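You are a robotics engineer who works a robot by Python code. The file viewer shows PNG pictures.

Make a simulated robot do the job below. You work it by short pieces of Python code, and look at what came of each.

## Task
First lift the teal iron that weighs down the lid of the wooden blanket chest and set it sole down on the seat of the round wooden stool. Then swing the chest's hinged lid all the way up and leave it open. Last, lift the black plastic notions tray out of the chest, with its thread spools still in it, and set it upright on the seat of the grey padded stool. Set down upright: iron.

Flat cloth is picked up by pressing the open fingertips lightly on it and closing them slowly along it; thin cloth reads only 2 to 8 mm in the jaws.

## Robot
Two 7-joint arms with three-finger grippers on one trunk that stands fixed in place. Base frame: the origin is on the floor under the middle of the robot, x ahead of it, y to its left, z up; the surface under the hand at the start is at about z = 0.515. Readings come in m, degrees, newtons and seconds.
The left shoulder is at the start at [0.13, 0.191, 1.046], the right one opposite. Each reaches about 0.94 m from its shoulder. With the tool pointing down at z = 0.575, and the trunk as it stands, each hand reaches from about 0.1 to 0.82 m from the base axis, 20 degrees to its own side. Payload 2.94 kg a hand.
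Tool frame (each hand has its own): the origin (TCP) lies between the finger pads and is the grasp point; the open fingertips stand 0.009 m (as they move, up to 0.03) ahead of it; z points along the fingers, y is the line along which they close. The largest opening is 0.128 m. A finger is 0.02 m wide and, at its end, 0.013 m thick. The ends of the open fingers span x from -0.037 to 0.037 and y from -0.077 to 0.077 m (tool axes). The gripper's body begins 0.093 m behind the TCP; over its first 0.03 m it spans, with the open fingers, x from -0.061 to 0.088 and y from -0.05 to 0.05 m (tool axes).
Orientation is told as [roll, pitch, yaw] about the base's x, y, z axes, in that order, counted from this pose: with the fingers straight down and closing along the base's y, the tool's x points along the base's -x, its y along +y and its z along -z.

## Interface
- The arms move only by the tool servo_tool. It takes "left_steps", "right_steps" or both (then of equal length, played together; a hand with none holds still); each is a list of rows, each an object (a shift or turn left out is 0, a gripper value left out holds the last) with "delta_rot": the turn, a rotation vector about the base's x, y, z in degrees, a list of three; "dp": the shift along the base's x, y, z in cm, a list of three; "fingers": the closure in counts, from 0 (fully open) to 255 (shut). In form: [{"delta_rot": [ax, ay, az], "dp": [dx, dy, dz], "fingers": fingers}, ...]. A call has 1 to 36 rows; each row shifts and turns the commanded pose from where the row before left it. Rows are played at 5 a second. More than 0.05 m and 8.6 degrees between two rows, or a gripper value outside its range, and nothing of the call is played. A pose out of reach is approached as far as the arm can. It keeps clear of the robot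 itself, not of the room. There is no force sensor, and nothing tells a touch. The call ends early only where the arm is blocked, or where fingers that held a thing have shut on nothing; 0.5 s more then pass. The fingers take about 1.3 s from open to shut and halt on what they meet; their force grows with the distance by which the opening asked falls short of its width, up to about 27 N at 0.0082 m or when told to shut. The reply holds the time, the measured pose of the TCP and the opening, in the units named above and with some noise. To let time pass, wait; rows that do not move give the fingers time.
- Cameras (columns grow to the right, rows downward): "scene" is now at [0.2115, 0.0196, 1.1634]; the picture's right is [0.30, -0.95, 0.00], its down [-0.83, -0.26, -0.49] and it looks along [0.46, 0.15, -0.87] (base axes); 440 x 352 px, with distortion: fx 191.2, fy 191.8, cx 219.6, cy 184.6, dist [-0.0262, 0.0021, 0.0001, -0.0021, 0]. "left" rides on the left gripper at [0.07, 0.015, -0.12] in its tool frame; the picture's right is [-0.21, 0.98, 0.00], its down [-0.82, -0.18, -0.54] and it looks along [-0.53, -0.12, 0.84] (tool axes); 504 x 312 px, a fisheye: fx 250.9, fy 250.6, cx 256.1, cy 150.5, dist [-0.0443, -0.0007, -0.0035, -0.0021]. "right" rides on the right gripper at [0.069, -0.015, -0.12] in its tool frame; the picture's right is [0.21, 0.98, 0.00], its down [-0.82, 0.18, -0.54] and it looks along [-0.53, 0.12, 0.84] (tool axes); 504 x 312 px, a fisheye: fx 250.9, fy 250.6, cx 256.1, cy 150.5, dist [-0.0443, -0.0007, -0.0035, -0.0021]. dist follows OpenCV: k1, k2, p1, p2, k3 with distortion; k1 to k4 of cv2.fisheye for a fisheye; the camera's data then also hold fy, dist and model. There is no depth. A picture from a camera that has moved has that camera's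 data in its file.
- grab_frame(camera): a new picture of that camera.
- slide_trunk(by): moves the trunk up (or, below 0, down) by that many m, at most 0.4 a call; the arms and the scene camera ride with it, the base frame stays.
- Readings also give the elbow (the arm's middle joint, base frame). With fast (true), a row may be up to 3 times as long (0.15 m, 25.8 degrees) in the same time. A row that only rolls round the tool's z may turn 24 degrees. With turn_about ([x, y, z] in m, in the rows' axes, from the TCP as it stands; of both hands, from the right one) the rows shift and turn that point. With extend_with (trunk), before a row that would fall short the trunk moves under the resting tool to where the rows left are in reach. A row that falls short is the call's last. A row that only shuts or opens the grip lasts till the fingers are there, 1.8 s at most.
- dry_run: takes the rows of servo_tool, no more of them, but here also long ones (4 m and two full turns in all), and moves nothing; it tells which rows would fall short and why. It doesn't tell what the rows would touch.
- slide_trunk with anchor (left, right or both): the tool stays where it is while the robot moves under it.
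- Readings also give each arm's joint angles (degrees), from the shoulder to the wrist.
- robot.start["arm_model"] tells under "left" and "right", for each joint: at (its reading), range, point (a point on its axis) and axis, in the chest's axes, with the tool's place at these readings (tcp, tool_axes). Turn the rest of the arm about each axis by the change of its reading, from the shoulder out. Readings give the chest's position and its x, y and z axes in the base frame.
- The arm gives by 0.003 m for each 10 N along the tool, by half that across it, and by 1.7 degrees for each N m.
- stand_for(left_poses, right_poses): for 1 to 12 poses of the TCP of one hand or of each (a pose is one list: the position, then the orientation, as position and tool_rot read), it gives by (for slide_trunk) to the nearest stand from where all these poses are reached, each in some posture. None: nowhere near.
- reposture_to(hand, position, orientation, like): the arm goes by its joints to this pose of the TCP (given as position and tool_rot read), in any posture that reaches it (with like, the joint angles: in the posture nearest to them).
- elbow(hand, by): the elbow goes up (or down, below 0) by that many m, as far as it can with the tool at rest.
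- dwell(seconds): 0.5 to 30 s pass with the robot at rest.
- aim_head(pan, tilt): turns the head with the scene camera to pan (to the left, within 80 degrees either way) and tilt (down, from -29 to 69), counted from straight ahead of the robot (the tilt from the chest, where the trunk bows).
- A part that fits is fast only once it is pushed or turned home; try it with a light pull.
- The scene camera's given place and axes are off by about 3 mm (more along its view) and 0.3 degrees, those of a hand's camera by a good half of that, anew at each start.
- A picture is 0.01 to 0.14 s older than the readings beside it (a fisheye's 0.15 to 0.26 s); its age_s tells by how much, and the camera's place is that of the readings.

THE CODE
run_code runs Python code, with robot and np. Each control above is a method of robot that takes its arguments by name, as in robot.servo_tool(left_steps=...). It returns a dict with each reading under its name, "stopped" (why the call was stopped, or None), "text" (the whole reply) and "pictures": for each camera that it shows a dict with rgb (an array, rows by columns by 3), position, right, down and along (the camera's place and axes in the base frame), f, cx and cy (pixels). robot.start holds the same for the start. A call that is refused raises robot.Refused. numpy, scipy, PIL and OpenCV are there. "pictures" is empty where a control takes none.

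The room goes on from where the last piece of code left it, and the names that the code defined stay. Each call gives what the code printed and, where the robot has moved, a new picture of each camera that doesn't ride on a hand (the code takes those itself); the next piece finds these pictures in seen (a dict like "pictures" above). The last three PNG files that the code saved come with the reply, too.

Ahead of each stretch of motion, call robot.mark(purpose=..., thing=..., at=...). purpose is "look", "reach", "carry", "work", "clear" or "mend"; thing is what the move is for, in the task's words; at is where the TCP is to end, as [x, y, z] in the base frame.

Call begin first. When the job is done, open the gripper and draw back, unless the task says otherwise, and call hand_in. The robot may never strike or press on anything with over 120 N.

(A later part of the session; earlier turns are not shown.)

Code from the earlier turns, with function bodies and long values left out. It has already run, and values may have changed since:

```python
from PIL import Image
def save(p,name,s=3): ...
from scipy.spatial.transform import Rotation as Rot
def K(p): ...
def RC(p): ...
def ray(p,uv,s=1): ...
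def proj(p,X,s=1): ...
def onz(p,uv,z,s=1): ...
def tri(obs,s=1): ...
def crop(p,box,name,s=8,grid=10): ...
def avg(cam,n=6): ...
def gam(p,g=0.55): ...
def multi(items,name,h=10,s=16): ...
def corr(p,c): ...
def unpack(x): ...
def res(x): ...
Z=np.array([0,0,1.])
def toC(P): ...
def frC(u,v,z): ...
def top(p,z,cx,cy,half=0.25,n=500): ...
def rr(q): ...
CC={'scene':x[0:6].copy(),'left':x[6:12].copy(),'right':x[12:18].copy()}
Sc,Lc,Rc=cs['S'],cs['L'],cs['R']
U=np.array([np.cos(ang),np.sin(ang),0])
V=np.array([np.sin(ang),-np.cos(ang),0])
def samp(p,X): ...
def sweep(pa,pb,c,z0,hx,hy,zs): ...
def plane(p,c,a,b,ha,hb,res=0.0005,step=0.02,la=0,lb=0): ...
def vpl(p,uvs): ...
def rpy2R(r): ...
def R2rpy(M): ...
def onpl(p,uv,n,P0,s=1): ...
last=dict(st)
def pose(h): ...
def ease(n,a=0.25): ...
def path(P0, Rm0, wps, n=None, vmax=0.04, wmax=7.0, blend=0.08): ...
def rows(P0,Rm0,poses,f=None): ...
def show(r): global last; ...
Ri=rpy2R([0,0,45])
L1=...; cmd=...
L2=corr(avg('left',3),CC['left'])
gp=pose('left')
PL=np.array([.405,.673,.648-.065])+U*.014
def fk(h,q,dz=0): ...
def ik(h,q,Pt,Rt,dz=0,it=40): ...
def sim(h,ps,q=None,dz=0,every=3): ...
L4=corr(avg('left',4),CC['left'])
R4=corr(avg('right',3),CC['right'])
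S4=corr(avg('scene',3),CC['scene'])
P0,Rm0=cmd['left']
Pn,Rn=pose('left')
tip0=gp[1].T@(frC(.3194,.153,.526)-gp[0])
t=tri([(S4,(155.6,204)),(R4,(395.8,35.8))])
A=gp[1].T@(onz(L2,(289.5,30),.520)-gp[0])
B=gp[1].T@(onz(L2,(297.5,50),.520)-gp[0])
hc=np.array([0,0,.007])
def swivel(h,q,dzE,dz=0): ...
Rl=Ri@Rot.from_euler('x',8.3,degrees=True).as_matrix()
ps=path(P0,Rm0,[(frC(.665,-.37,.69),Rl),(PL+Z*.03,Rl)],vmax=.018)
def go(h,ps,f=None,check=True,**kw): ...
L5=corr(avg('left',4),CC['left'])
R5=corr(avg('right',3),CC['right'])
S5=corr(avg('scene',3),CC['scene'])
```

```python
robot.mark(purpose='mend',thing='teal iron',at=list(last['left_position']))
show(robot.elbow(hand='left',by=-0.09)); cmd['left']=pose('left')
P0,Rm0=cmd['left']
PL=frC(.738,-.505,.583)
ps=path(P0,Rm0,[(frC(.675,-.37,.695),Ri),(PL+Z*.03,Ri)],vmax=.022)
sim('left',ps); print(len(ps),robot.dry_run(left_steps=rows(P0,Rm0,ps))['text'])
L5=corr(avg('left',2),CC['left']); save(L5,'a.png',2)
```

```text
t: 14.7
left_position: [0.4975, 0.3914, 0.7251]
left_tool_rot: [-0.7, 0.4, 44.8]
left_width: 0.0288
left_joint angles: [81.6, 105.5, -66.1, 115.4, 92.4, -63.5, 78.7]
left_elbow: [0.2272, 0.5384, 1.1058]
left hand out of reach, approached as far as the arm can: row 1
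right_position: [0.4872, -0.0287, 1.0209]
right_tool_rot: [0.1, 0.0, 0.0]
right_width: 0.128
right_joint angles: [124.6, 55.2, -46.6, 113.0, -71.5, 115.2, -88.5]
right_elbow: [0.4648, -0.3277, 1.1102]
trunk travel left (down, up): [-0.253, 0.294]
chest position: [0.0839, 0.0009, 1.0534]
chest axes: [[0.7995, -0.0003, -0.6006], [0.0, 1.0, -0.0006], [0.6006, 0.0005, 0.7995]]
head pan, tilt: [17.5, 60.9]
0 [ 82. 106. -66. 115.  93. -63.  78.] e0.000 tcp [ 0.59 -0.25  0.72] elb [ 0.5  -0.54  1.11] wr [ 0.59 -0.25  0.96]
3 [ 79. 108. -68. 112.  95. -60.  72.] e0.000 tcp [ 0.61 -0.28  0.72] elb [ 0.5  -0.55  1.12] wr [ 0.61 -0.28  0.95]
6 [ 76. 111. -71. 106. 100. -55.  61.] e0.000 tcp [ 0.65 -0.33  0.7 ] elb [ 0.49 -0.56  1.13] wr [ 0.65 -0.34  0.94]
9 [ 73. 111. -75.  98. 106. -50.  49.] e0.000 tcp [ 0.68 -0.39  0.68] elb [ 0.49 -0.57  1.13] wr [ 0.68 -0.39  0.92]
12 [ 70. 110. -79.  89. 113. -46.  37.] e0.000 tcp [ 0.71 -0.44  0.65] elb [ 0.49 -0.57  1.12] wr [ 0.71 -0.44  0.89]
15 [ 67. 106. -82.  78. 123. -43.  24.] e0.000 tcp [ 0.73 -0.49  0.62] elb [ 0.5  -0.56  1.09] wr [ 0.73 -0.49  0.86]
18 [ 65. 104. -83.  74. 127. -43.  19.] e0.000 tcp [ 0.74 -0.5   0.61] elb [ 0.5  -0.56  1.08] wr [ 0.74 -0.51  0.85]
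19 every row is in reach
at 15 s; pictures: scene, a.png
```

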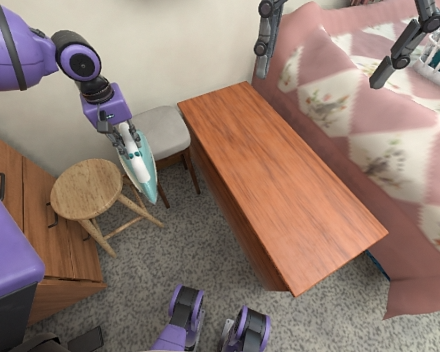

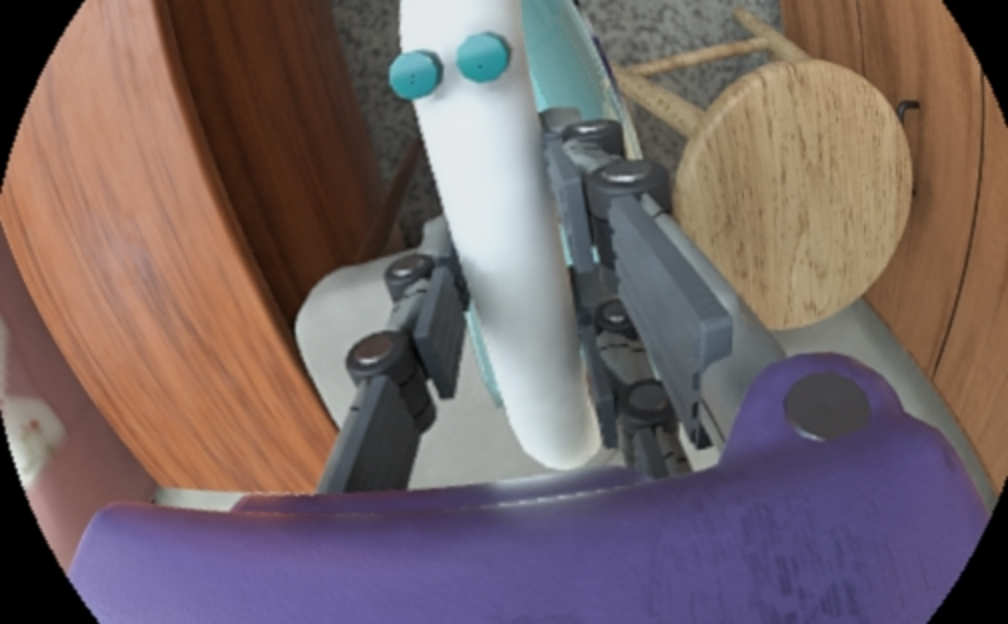

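```python
Rl=Ri@Rot.from_euler('x',4,degrees=True).as_matrix()
PL=frC(.745,-.495,.583)
print('A');psA=path(P0,Rm0,[(frC(.75,-.27,.71),Ri),(frC(.775,-.41,.66),Rl),(PL+Z*.03,Rl),(PL,Rl)],vmax=.025);sim('left',psA,every=2)
for dz in (.06,.1):
    print('B',dz); q=last['left_joint angles']
    for d in np.linspace(0,dz,10): q,_=ik('left',q,P0,Rm0,d)
    ps=path(P0,Rm0,[(frC(.69,-.36,.695),Ri),(PL+Z*.03,Rl),(PL,Rl)],vmax=.025); sim('left',ps,q,dz)
```

```text
A
0 [ 82. 105. -66. 115.  93. -64.  78.] e0.000 tcp [ 0.59 -0.25  0.72] elb [ 0.5  -0.54  1.11] wr [ 0.59 -0.25  0.96]
2 [ 82. 105. -66. 112.  94. -64.  75.] e0.000 tcp [ 0.61 -0.25  0.72] elb [ 0.51 -0.54  1.11] wr [ 0.61 -0.25  0.96]
4 [ 82. 103. -66. 103.  96. -65.  69.] e0.000 tcp [ 0.65 -0.26  0.72] elb [ 0.51 -0.53  1.1 ] wr [ 0.65 -0.26  0.96]
6 [ 82.  99. -66.  93.  98. -67.  61.] e0.000 tcp [ 0.7  -0.26  0.71] elb [ 0.52 -0.52  1.08] wr [ 0.7  -0.27  0.95]
8 [ 82.  98. -67.  85. 100. -66.  53.] e0.000 tcp [ 0.73 -0.28  0.71] elb [ 0.52 -0.52  1.07] wr [ 0.73 -0.29  0.94]
10 [ 79.  98. -67.  79. 104. -64.  45.] e0.000 tcp [ 0.76 -0.32  0.69] elb [ 0.52 -0.52  1.07] wr [ 0.76 -0.32  0.93]
12 [ 74. 100. -68.  76. 110. -59.  37.] e0.000 tcp [ 0.77 -0.36  0.68] elb [ 0.51 -0.53  1.07] wr [ 0.77 -0.37  0.92]
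14 [ 69. 101. -70.  73. 117. -54.  29.] e0.000 tcp [ 0.77 -0.41  0.66] elb [ 0.51 -0.54  1.07] wr [ 0.77 -0.42  0.9 ]
16 [ 64. 103. -72.  72. 124. -49.  22.] e0.000 tcp [ 0.76 -0.45  0.64] elb [ 0.5  -0.55  1.08] wr [ 0.76 -0.47  0.88]
18 [ 58. 103. -74.  71. 131. -45.  15.] e0.000 tcp [ 0.75 -0.49  0.62] elb [ 0.5  -0.56  1.08] wr [ 0.75 -0.5   0.85]
20 [ 57. 100. -74.  69. 132. -43.  13.] e0.000 tcp [ 0.75 -0.5   0.59] elb [ 0.5  -0.56  1.06] wr [ 0.74 -0.51  0.83]
22 [ 57.  99. -74.  68. 132. -42.  12.] e0.000 tcp [ 0.75 -0.5   0.58] elb [ 0.5  -0.56  1.05] wr [ 0.74 -0.51  0.82]
B 0.06
0 [ 78. 100. -69. 112.  87. -58.  80.] e0.000 tcp [ 0.59 -0.25  0.72] elb [ 0.52 -0.53  1.14] wr [ 0.59 -0.25  0.96]
3 [ 76. 102. -70. 107.  90. -55.  73.] e0.000 tcp [ 0.62 -0.28  0.72] elb [ 0.51 -0.54  1.15] wr [ 0.62 -0.28  0.95]
6 [ 73. 104. -72.  98.  97. -51.  60.] e0.000 tcp [ 0.66 -0.33  0.7 ] elb [ 0.51 -0.55  1.15] wr [ 0.66 -0.34  0.94]
9 [ 68. 103. -75.  89. 106. -46.  45.] e0.000 tcp [ 0.7  -0.39  0.68] elb [ 0.51 -0.55  1.14] wr [ 0.7  -0.39  0.91]
12 [ 63. 100. -76.  77. 119. -41.  28.] e0.000 tcp [ 0.72 -0.44  0.64] elb [ 0.51 -0.55  1.12] wr [ 0.72 -0.46  0.88]
15 [ 56.  94. -75.  64. 132. -41.  11.] e0.000 tcp [ 0.74 -0.49  0.61] elb [ 0.51 -0.55  1.08] wr [ 0.74 -0.51  0.84]
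18 [ 56.  91. -75.  60. 133. -41.   9.] e0.000 tcp [ 0.75 -0.5   0.58] elb [ 0.51 -0.54  1.06] wr [ 0.74 -0.51  0.82]
B 0.1
0 [ 76.  97. -71. 109.  84. -55.  81.] e0.000 tcp [ 0.59 -0.25  0.72] elb [ 0.52 -0.52  1.16] wr [ 0.59 -0.25  0.96]
3 [ 74.  98. -72. 104.  87. -52.  73.] e0.000 tcp [ 0.62 -0.28  0.72] elb [ 0.52 -0.53  1.16] wr [ 0.62 -0.28  0.95]
6 [ 70.  99. -73.  95.  95. -48.  60.] e0.000 tcp [ 0.66 -0.33  0.7 ] elb [ 0.51 -0.54  1.16] wr [ 0.66 -0.34  0.94]
9 [ 66.  98. -74.  85. 105. -43.  45.] e0.000 tcp [ 0.7  -0.39  0.68] elb [ 0.51 -0.54  1.15] wr [ 0.7  -0.39  0.91]
12 [ 59.  95. -74.  72. 119. -40.  27.] e0.000 tcp [ 0.72 -0.44  0.64] elb [ 0.51 -0.54  1.13] wr [ 0.72 -0.46  0.88]
15 [ 53.  88. -71.  57. 131. -41.  10.] e0.000 tcp [ 0.74 -0.49  0.61] elb [ 0.51 -0.54  1.08] wr [ 0.74 -0.51  0.84]
18 [ 53.  84. -70.  52. 131. -42.   7.] e0.000 tcp [ 0.75 -0.5   0.58] elb [ 0.5  -0.54  1.06] wr [ 0.74 -0.51  0.82]
at 15 s; pictures: none, as the robot has not moved
```

```python
PL=frC(.748,-.495,.583)
ps=path(P0,Rm0,[(frC(.755,-.265,.72),Ri),(frC(.795,-.41,.672),Rl),(PL+Z*.025,Rl)],vmax=.024);sim('left',ps,every=2)
robot.mark(purpose='carry',thing='teal iron',at=PL.tolist())
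go('left',ps)
L5=corr(avg('left',4),CC['left']); save(L5,'a.png',3)
R5=corr(avg('right',3),CC['right']); crop(R5,(380,0,504,160),'b.png',6)
S5=corr(avg('scene',3),CC['scene']); crop(S5,(0,100,160,260),'c.png',6)
```

```text
0 [ 82. 105. -66. 115.  93. -64.  79.] e0.000 tcp [ 0.59 -0.25  0.73] elb [ 0.5  -0.54  1.11] wr [ 0.59 -0.25  0.96]
2 [ 82. 105. -66. 112.  94. -64.  76.] e0.000 tcp [ 0.61 -0.25  0.72] elb [ 0.51 -0.54  1.11] wr [ 0.61 -0.25  0.96]
4 [ 82. 103. -66. 104.  96. -65.  70.] e0.000 tcp [ 0.64 -0.25  0.72] elb [ 0.51 -0.53  1.1 ] wr [ 0.65 -0.26  0.96]
6 [ 83. 100. -66.  95.  97. -67.  62.] e0.000 tcp [ 0.69 -0.26  0.72] elb [ 0.52 -0.52  1.08] wr [ 0.69 -0.26  0.96]
8 [ 83.  98. -66.  86.  99. -68.  55.] e0.000 tcp [ 0.73 -0.27  0.72] elb [ 0.52 -0.51  1.07] wr [ 0.73 -0.28  0.96]
10 [ 81.  97. -66.  79. 102. -67.  47.] e0.000 tcp [ 0.76 -0.3   0.71] elb [ 0.52 -0.51  1.07] wr [ 0.76 -0.3   0.95]
12 [ 78.  98. -67.  74. 107. -64.  40.] e0.000 tcp [ 0.77 -0.34  0.7 ] elb [ 0.52 -0.52  1.07] wr [ 0.77 -0.34  0.93]
14 [ 73.  99. -68.  70. 113. -60.  32.] e0.000 tcp [ 0.78 -0.38  0.68] elb [ 0.52 -0.53  1.07] wr [ 0.78 -0.39  0.92]
16 [ 68. 100. -69.  68. 119. -56.  25.] e0.000 tcp [ 0.78 -0.42  0.66] elb [ 0.51 -0.54  1.07] wr [ 0.78 -0.43  0.9 ]
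18 [ 63. 101. -71.  69. 125. -51.  19.] e0.000 tcp [ 0.77 -0.45  0.64] elb [ 0.51 -0.55  1.07] wr [ 0.77 -0.47  0.88]
20 [ 59. 102. -72.  70. 130. -46.  15.] e0.000 tcp [ 0.76 -0.48  0.62] elb [ 0.5  -0.56  1.07] wr [ 0.76 -0.5   0.86]
22 [ 57. 102. -73.  70. 132. -44.  13.] e0.000 tcp [ 0.75 -0.49  0.61] elb [ 0.5  -0.56  1.07] wr [ 0.75 -0.51  0.85]
23 [ 56. 102. -73.  70. 132. -44.  13.] e0.000 tcp [ 0.75 -0.5   0.61] elb [ 0.5  -0.56  1.07] wr [ 0.75 -0.51  0.85]
t: 17.0
left_position: [0.5749, 0.4952, 0.719]
left_tool_rot: [-0.8, 0.0, 44.6]
left_width: 0.0288
left_joint angles: [81.2, 98.2, -63.6, 88.3, 98.5, -68.2, 56.7]
left_elbow: [0.2581, 0.5277, 1.073]
right_position: [0.4873, -0.0285, 1.0209]
right_tool_rot: [0.1, 0.0, 0.0]
right_width: 0.128
right_joint angles: [124.6, 55.2, -46.6, 113.0, -71.5, 115.2, -88.5]
right_elbow: [0.4648, -0.3277, 1.1102]
left joints allow a turn about the tool's z of: [10.0, -110.0]
trunk travel left (down, up): [-0.253, 0.294]
chest position: [0.084, 0.0009, 1.0534]
chest axes: [[0.7995, -0.0004, -0.6007], [0.0, 1.0, -0.0006], [0.6007, 0.0005, 0.7995]]
head pan, tilt: [17.5, 60.9]
stopped in row 10 (left hand): the arm was blocked (arm near the robot's body); the commanded pose is now the measured one
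cmd [ 0.7178 -0.268   0.719 ] meas [ 0.7178 -0.268   0.719 ]
at 17 s; pictures: scene, a.png, b.png, c.png
```

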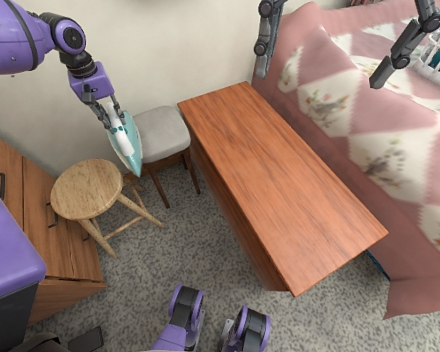

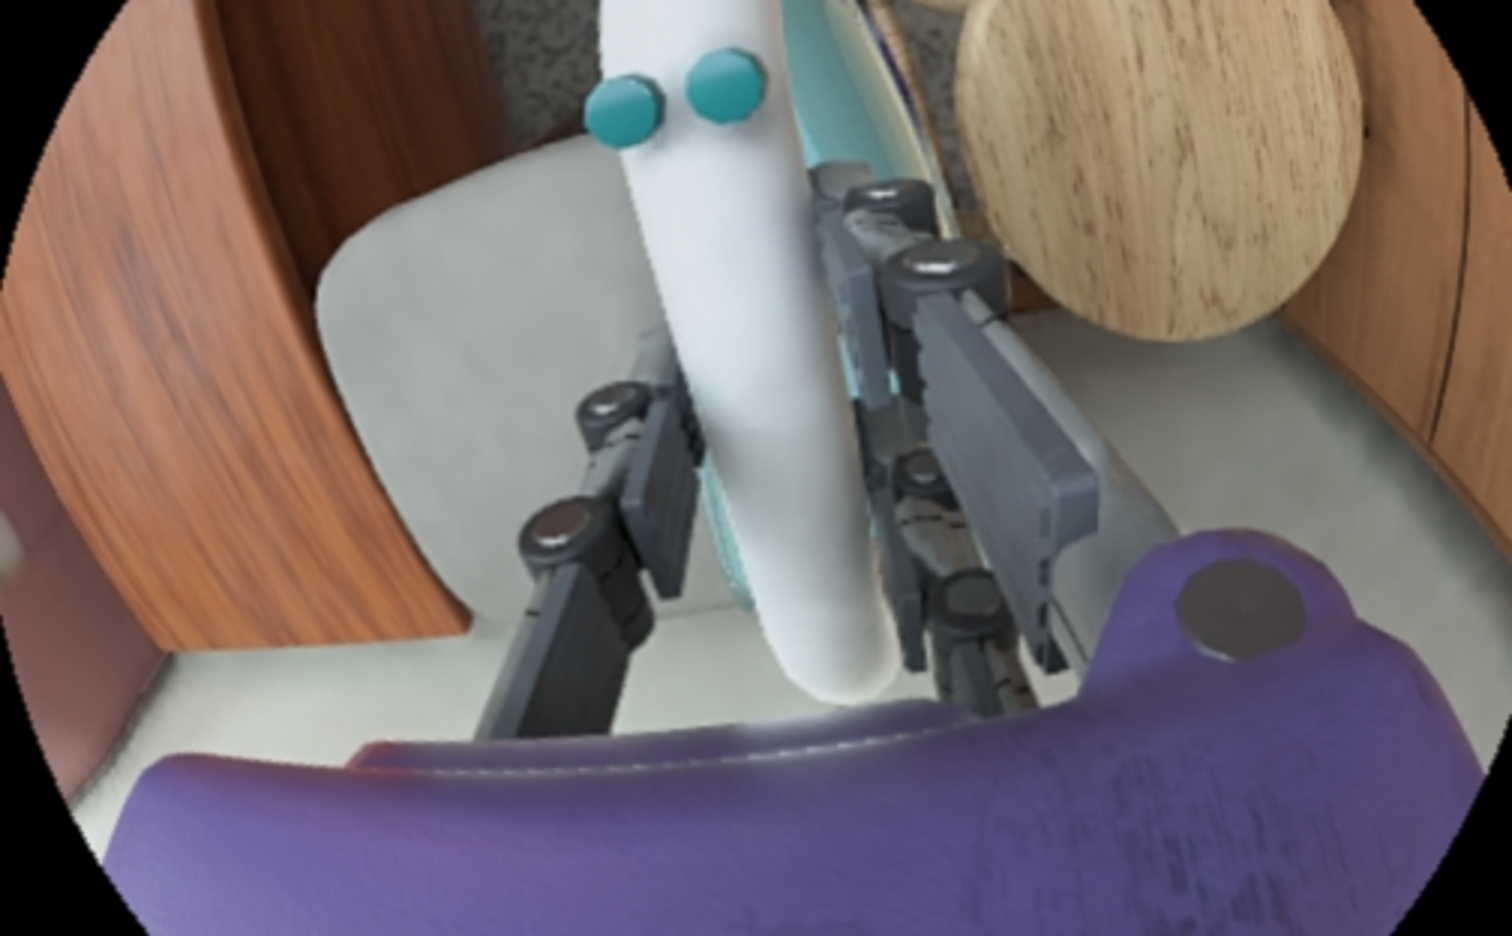

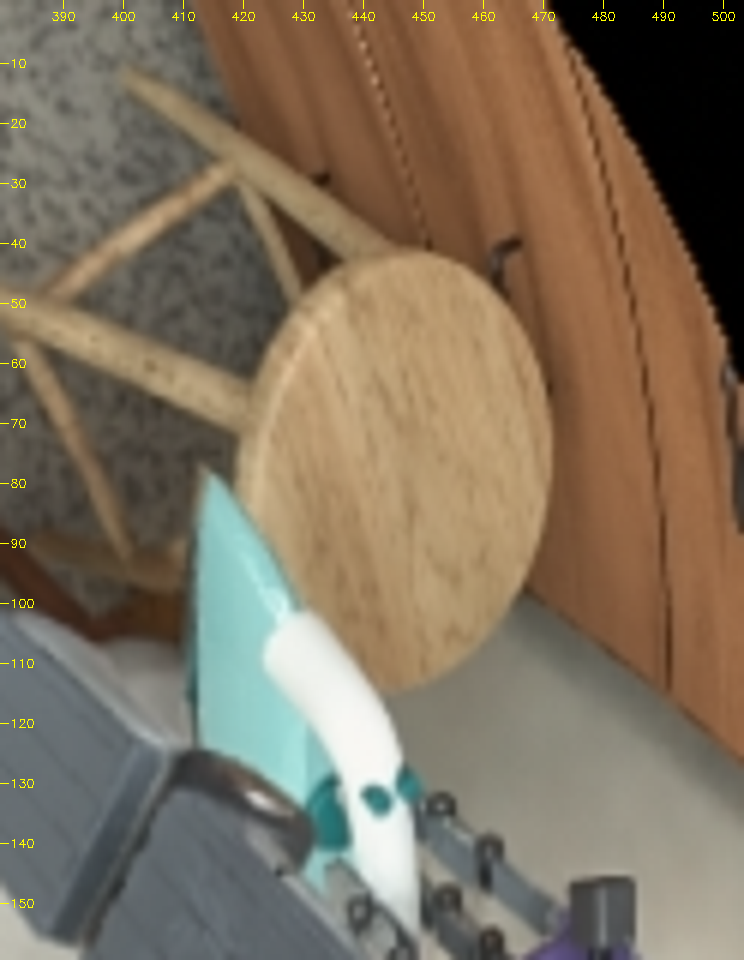

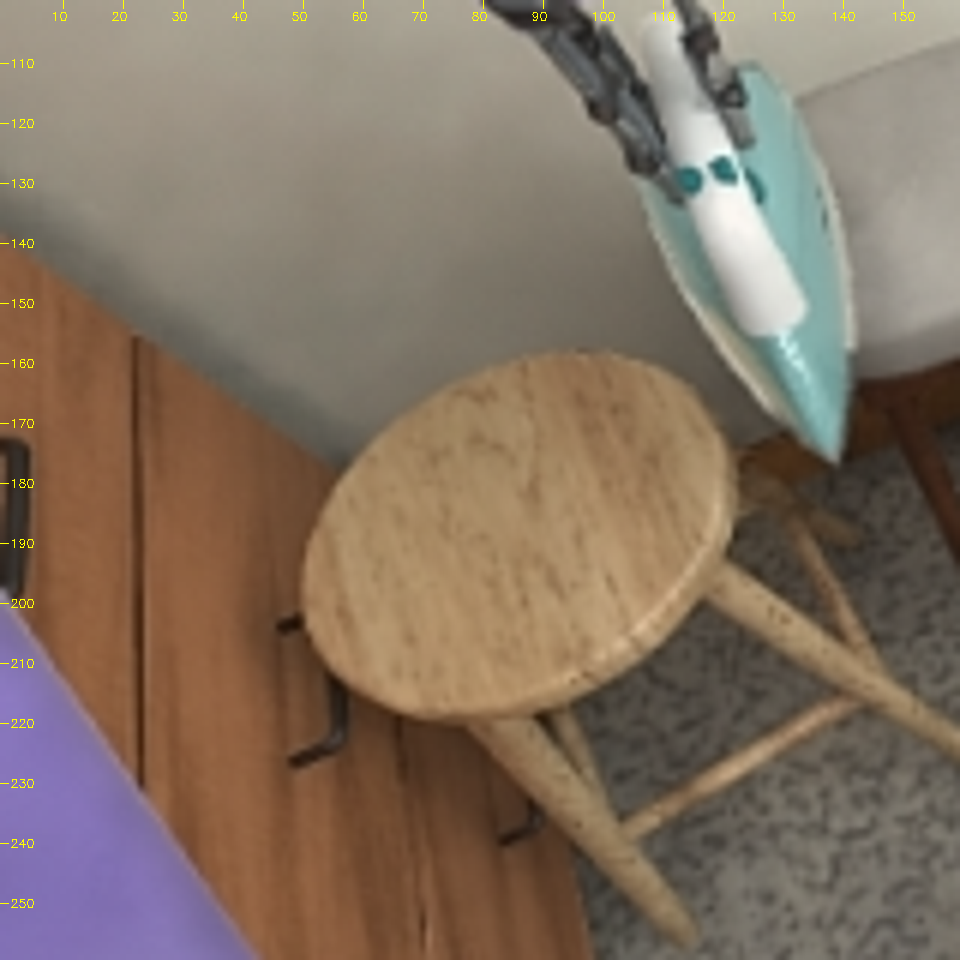

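```python
robot.mark(purpose='mend',thing='teal iron',at=list(last['left_position']))
show(robot.aim_head(pan=0,tilt=55))
P0,Rm0=cmd['left']
PL=frC(.742,-.502,.583)
Rl=Ri@Rot.from_euler('x',5,degrees=True).as_matrix()
ps=path(P0,Rm0,[(frC(.75,-.39,.685),Rl),(PL+Z*.025,Rl)],vmax=.022);sim('left',ps,every=2)
print(len(ps),robot.dry_run(left_steps=rows(P0,Rm0,ps))['text'])
```

```text
t: 18.2
left_position: [0.575, 0.495, 0.7189]
left_tool_rot: [-0.8, -0.1, 44.6]
left_width: 0.0288
left_joint angles: [81.2, 98.2, -63.6, 88.3, 98.5, -68.1, 56.8]
left_elbow: [0.2581, 0.5277, 1.073]
right_position: [0.4873, -0.0286, 1.0209]
right_tool_rot: [0.1, 0.0, 0.0]
right_width: 0.128
right_joint angles: [124.6, 55.2, -46.6, 113.0, -71.5, 115.2, -88.5]
right_elbow: [0.4648, -0.3277, 1.1102]
trunk travel left (down, up): [-0.253, 0.294]
chest position: [0.084, 0.001, 1.0534]
chest axes: [[0.7995, -0.0004, -0.6007], [0.0, 1.0, -0.0007], [0.6007, 0.0005, 0.7995]]
head pan, tilt: [0.0, 54.9]
0 [ 81.  99. -64.  88.  99. -68.  56.] e0.000 tcp [ 0.72 -0.27  0.72] elb [ 0.52 -0.52  1.08] wr [ 0.72 -0.27  0.96]
2 [ 78. 101. -64.  88. 102. -64.  53.] e0.000 tcp [ 0.72 -0.29  0.71] elb [ 0.52 -0.53  1.08] wr [ 0.72 -0.3   0.95]
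4 [ 74. 103. -66.  85. 107. -59.  45.] e0.000 tcp [ 0.73 -0.33  0.7 ] elb [ 0.51 -0.54  1.09] wr [ 0.73 -0.35  0.94]
6 [ 71. 105. -68.  83. 113. -55.  38.] e0.000 tcp [ 0.74 -0.37  0.69] elb [ 0.5  -0.55  1.1 ] wr [ 0.74 -0.39  0.92]
8 [ 67. 106. -70.  80. 119. -51.  30.] e0.000 tcp [ 0.75 -0.41  0.67] elb [ 0.5  -0.56  1.1 ] wr [ 0.75 -0.43  0.91]
10 [ 63. 106. -72.  77. 125. -47.  23.] e0.000 tcp [ 0.75 -0.45  0.65] elb [ 0.5  -0.56  1.09] wr [ 0.75 -0.47  0.88]
12 [ 59. 104. -74.  74. 132. -44.  15.] e0.000 tcp [ 0.74 -0.48  0.62] elb [ 0.5  -0.56  1.08] wr [ 0.74 -0.5   0.86]
14 [ 57. 103. -75.  71. 136. -43.  10.] e0.000 tcp [ 0.74 -0.5   0.61] elb [ 0.5  -0.56  1.08] wr [ 0.74 -0.52  0.85]
15 [ 57. 103. -75.  71. 136. -43.  10.] e0.000 tcp [ 0.74 -0.5   0.61] elb [ 0.5  -0.56  1.07] wr [ 0.74 -0.52  0.85]
16 every row is in reach
at 18 s; pictures: scene
```

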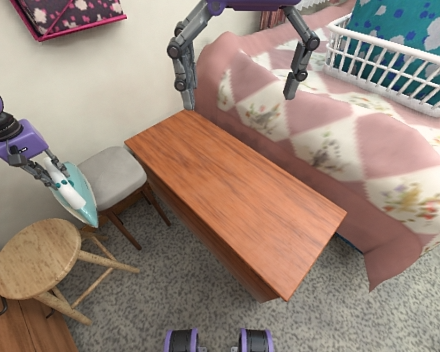

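```python
S6=corr(avg('scene',4),CC['scene']); L6=L5
print([toC(onpl(S6,uv,U,frC(.97,0,0))) for uv in [(20,33),(42,41),(127,18)]])
robot.mark(purpose='carry',thing='teal iron',at=PL.tolist())
go('left',ps)
L7=corr(avg('left',4),CC['left']); save(L7,'a.png',3)
R7=corr(avg('right',3),CC['right']); crop(R7,(380,0,504,160),'b.png',6)
S7=corr(avg('scene',3),CC['scene']); crop(S7,(0,170,160,330),'c.png',6)
```

```text
[array([ 0.97  , -0.1069,  0.9795]), array([ 0.97  , -0.0687,  0.9504]), array([0.97  , 0.2161, 0.952 ])]
t: 22.1
left_position: [0.4287, 0.6775, 0.6079]
left_tool_rot: [-4.5, 0.1, 44.9]
left_width: 0.0288
left_joint angles: [54.7, 103.0, -72.2, 70.6, 134.1, -43.5, 11.2]
left_elbow: [0.2093, 0.547, 1.0728]
right_position: [0.4879, -0.0288, 1.0208]
right_tool_rot: [0.0, 0.0, 0.0]
right_width: 0.128
right_joint angles: [124.6, 55.2, -46.6, 113.0, -71.5, 115.2, -88.5]
right_elbow: [0.4648, -0.3277, 1.1102]
left joints allow a turn about the tool's z of: [180.0, -160.0]
trunk travel left (down, up): [-0.253, 0.294]
chest position: [0.0839, 0.0012, 1.0534]
chest axes: [[0.7996, -0.0005, -0.6006], [0.0, 1.0, -0.0009], [0.6006, 0.0007, 0.7996]]
head pan, tilt: [0.0, 54.9]
cmd [ 0.742 -0.502  0.608] meas [ 0.7435 -0.5003  0.6079]
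at 22 s; pictures: scene, a.png, b.png, c.png
```

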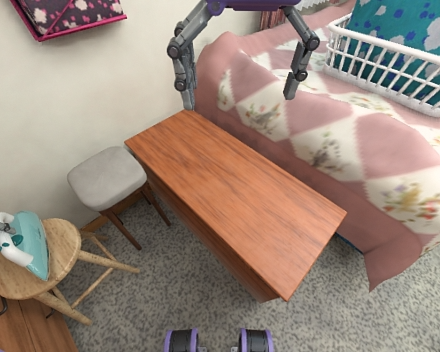

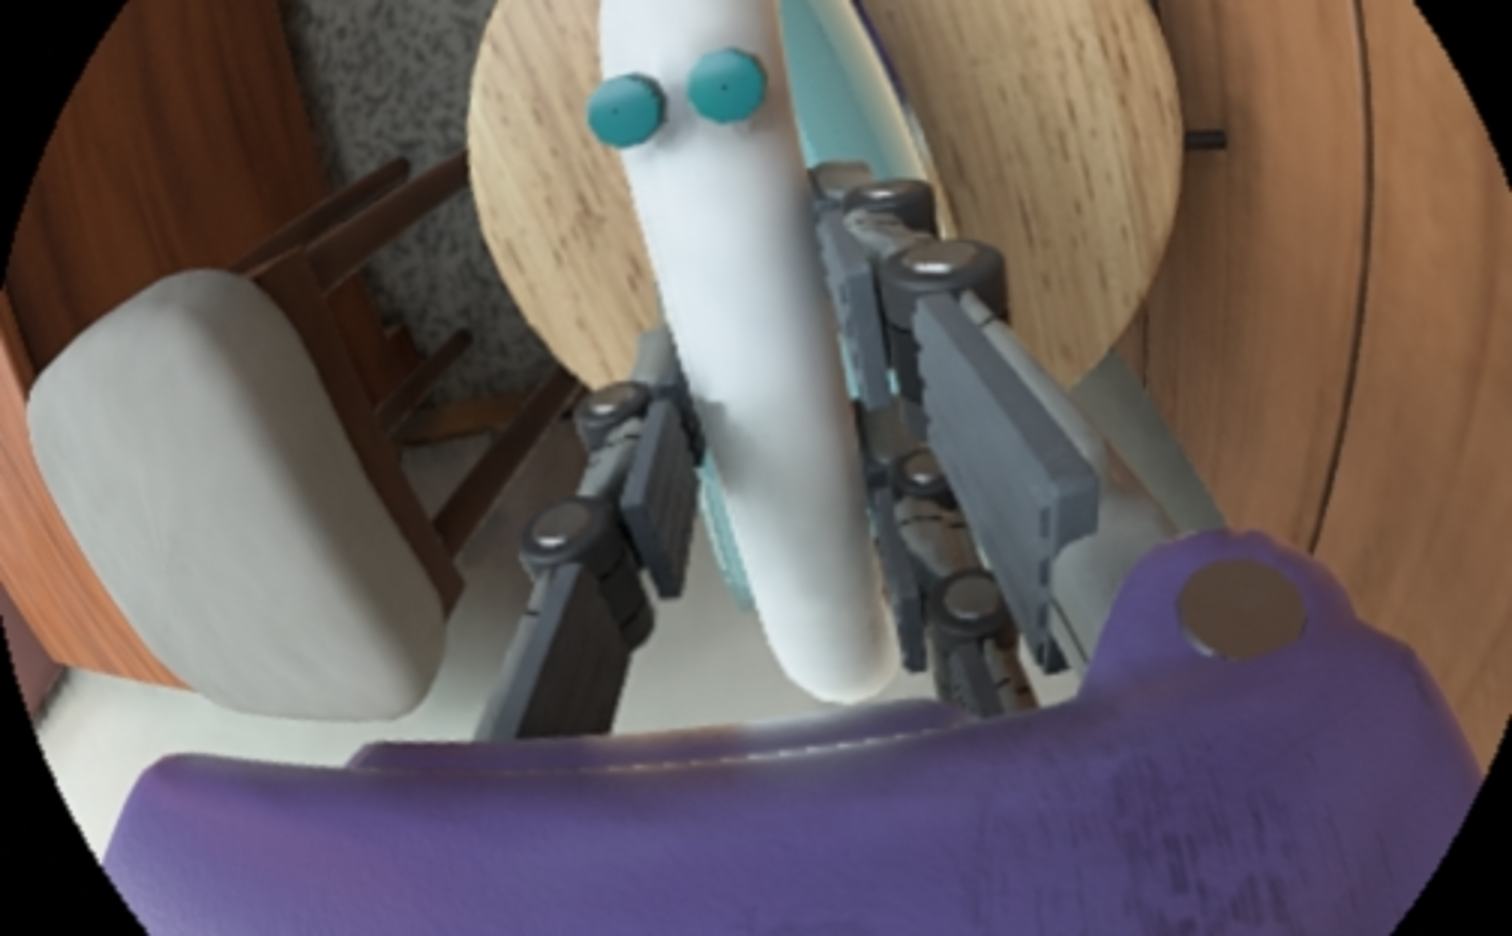

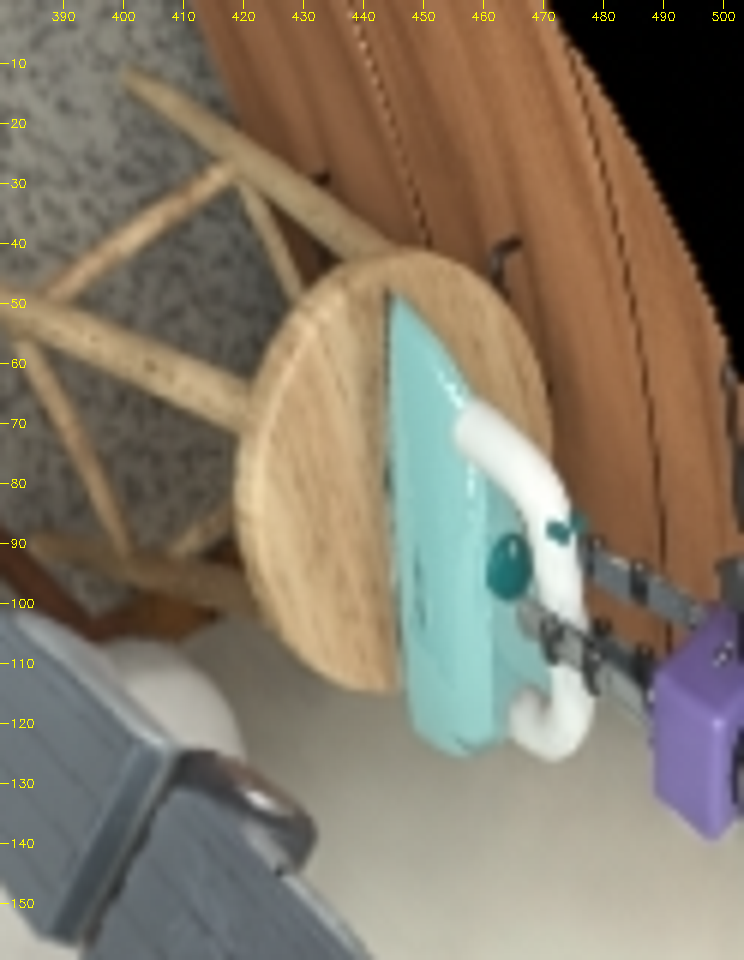

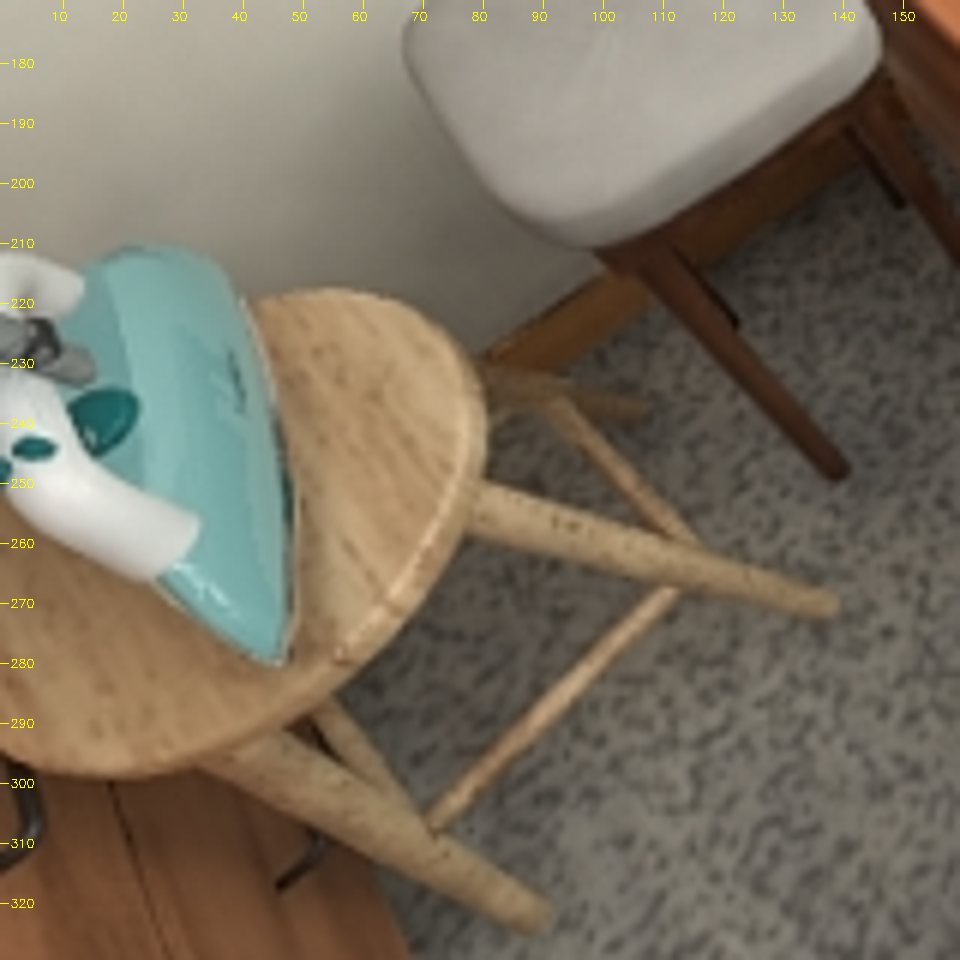

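```python
zs=np.arange(.42,.48,.0005)
for c in (frC(.72,-.43,0),frC(.73,-.60,0)):
    print(sweep(L6,L7,c,.45,.022,.022,zs),sweep(L4,L7,c,.45,.022,.022,zs),sweep(Sc,L7,c,.45,.022,.022,zs),sweep(Rc,L7,c,.45,.022,.022,zs))
zs=np.arange(.49,.57,.0005)
c=frC(.80,-.14,0)
print('grey',sweep(L6,L7,c,.535,.05,.05,zs),sweep(Lc,L7,c,.535,.06,.06,zs),sweep(Lc,L6,c,.535,.05,.05,zs),sweep(Lc,Sc,c,.535,.06,.06,zs))
print('lid',sweep(L1,L2,frC(.55,.29,0),.515,.04,.04,zs),sweep(L2,L4,frC(.55,.29,0),.515,.04,.04,zs),sweep(L2,Lc,frC(.55,.05,0),.515,.025,.025,zs))
Image.fromarray(np.hstack([plane(p,frC(.725,-.51,.45),V,U,.17,.17,la=-.51,lb=.725,res=.0007,step=.05) for p in (L7,L6,Sc)])).save('a.png')
def contrast(a,lo=130,hi=200): return np.clip((a.astype(float)-lo)*255/(hi-lo),0,255).astype(np.uint8)
Image.fromarray(np.hstack([contrast(plane(p,frC(.81,-.15,.535),V,U,.17,.17,la=-.15,lb=.81,res=.0007,step=.1),110,200) for p in (L7,L6,Lc)])).save('b.png')
```

```text
(np.float64(0.444), np.float64(0.25)) (np.float64(0.466), np.float64(0.36)) (np.float64(0.4415), np.float64(0.44)) (np.float64(0.4445), np.float64(0.45))
(np.float64(0.453), np.float64(0.62)) (np.float64(0.438), np.float64(0.46)) (np.float64(0.4515), np.float64(0.48)) (np.float64(0.452), np.float64(0.27))
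grey (np.float64(0.553), np.float64(0.27)) (np.float64(0.5535), np.float64(0.73)) (np.float64(0.49), np.float64(0.32)) (np.float64(0.5495), np.float64(0.84))
lid (np.float64(0.49), np.float64(-0.02)) (np.float64(0.5205), np.float64(0.28)) (np.float64(0.5505), np.float64(0.5))
at 22 s; pictures: a.png, b.png
```

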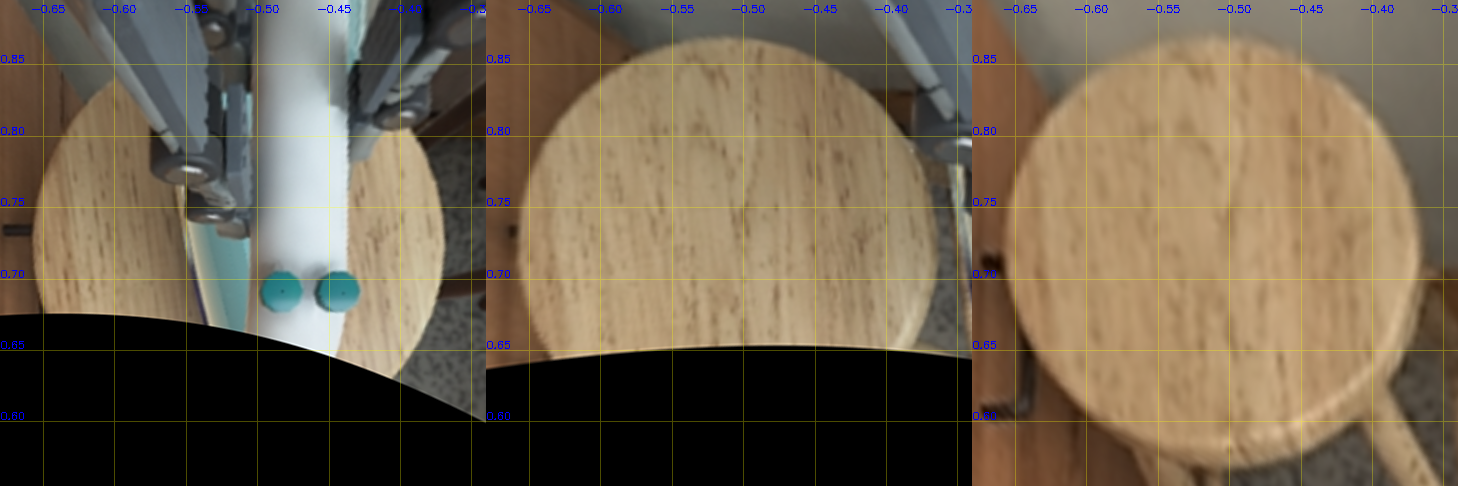

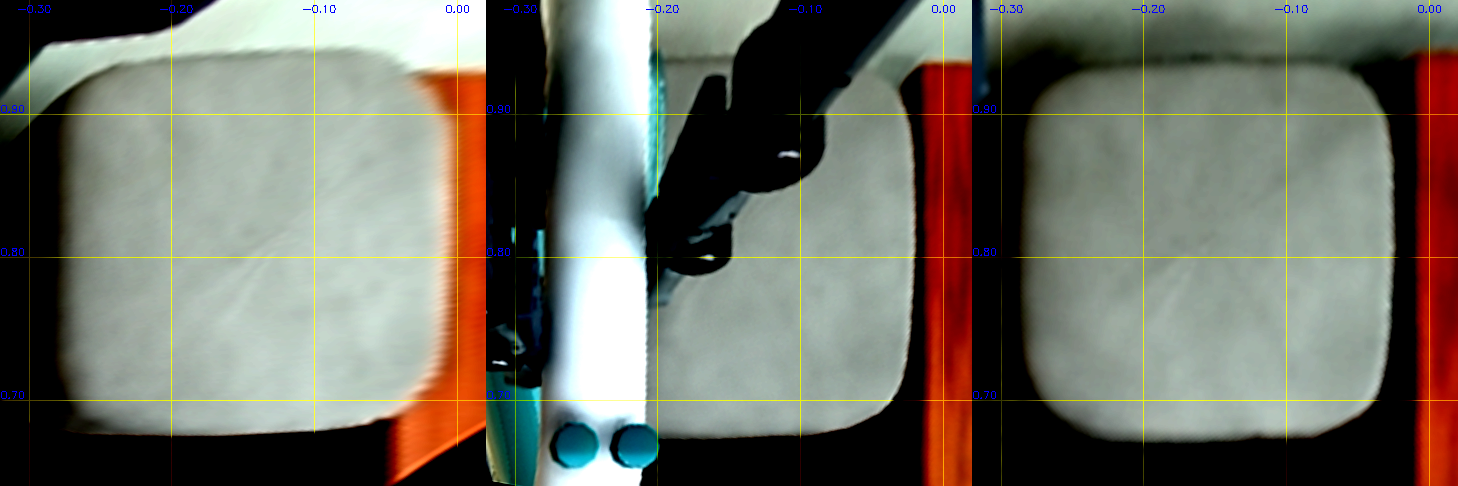

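```python
PL=frC(.742,-.508,.5815)
robot.mark(purpose='carry',thing='teal iron',at=PL.tolist())
go('left',path(*cmd['left'],[(PL,Rl)],n=5))
L8=corr(avg('left',3),CC['left']); save(L8,'a.png',2)
S8=corr(avg('scene',3),CC['scene']); crop(S8,(0,170,160,330),'c.png',6)
```

```text
t: 23.4
left_position: [0.4227, 0.6817, 0.5864]
left_tool_rot: [-4.9, 0.5, 44.9]
left_width: 0.0288
left_joint angles: [53.2, 99.9, -71.9, 67.1, 136.0, -43.0, 8.3]
left_elbow: [0.2127, 0.5473, 1.0527]
right_position: [0.4873, -0.0293, 1.0214]
right_tool_rot: [0.1, 0.0, 0.0]
right_width: 0.128
right_joint angles: [124.6, 55.2, -46.6, 113.0, -71.5, 115.2, -88.5]
right_elbow: [0.4648, -0.3277, 1.1102]
left joints allow a turn about the tool's z of: [180.0, -170.0]
trunk travel left (down, up): [-0.253, 0.294]
chest position: [0.0817, 0.0002, 1.0533]
chest axes: [[0.7999, -0.0001, -0.6002], [0.0, 1.0, -0.0002], [0.6002, 0.0002, 0.7999]]
head pan, tilt: [0.0, 54.9]
cmd [ 0.742  -0.508   0.5815] meas [ 0.7422 -0.5075  0.5864]
at 23 s; pictures: scene, a.png, c.png
```

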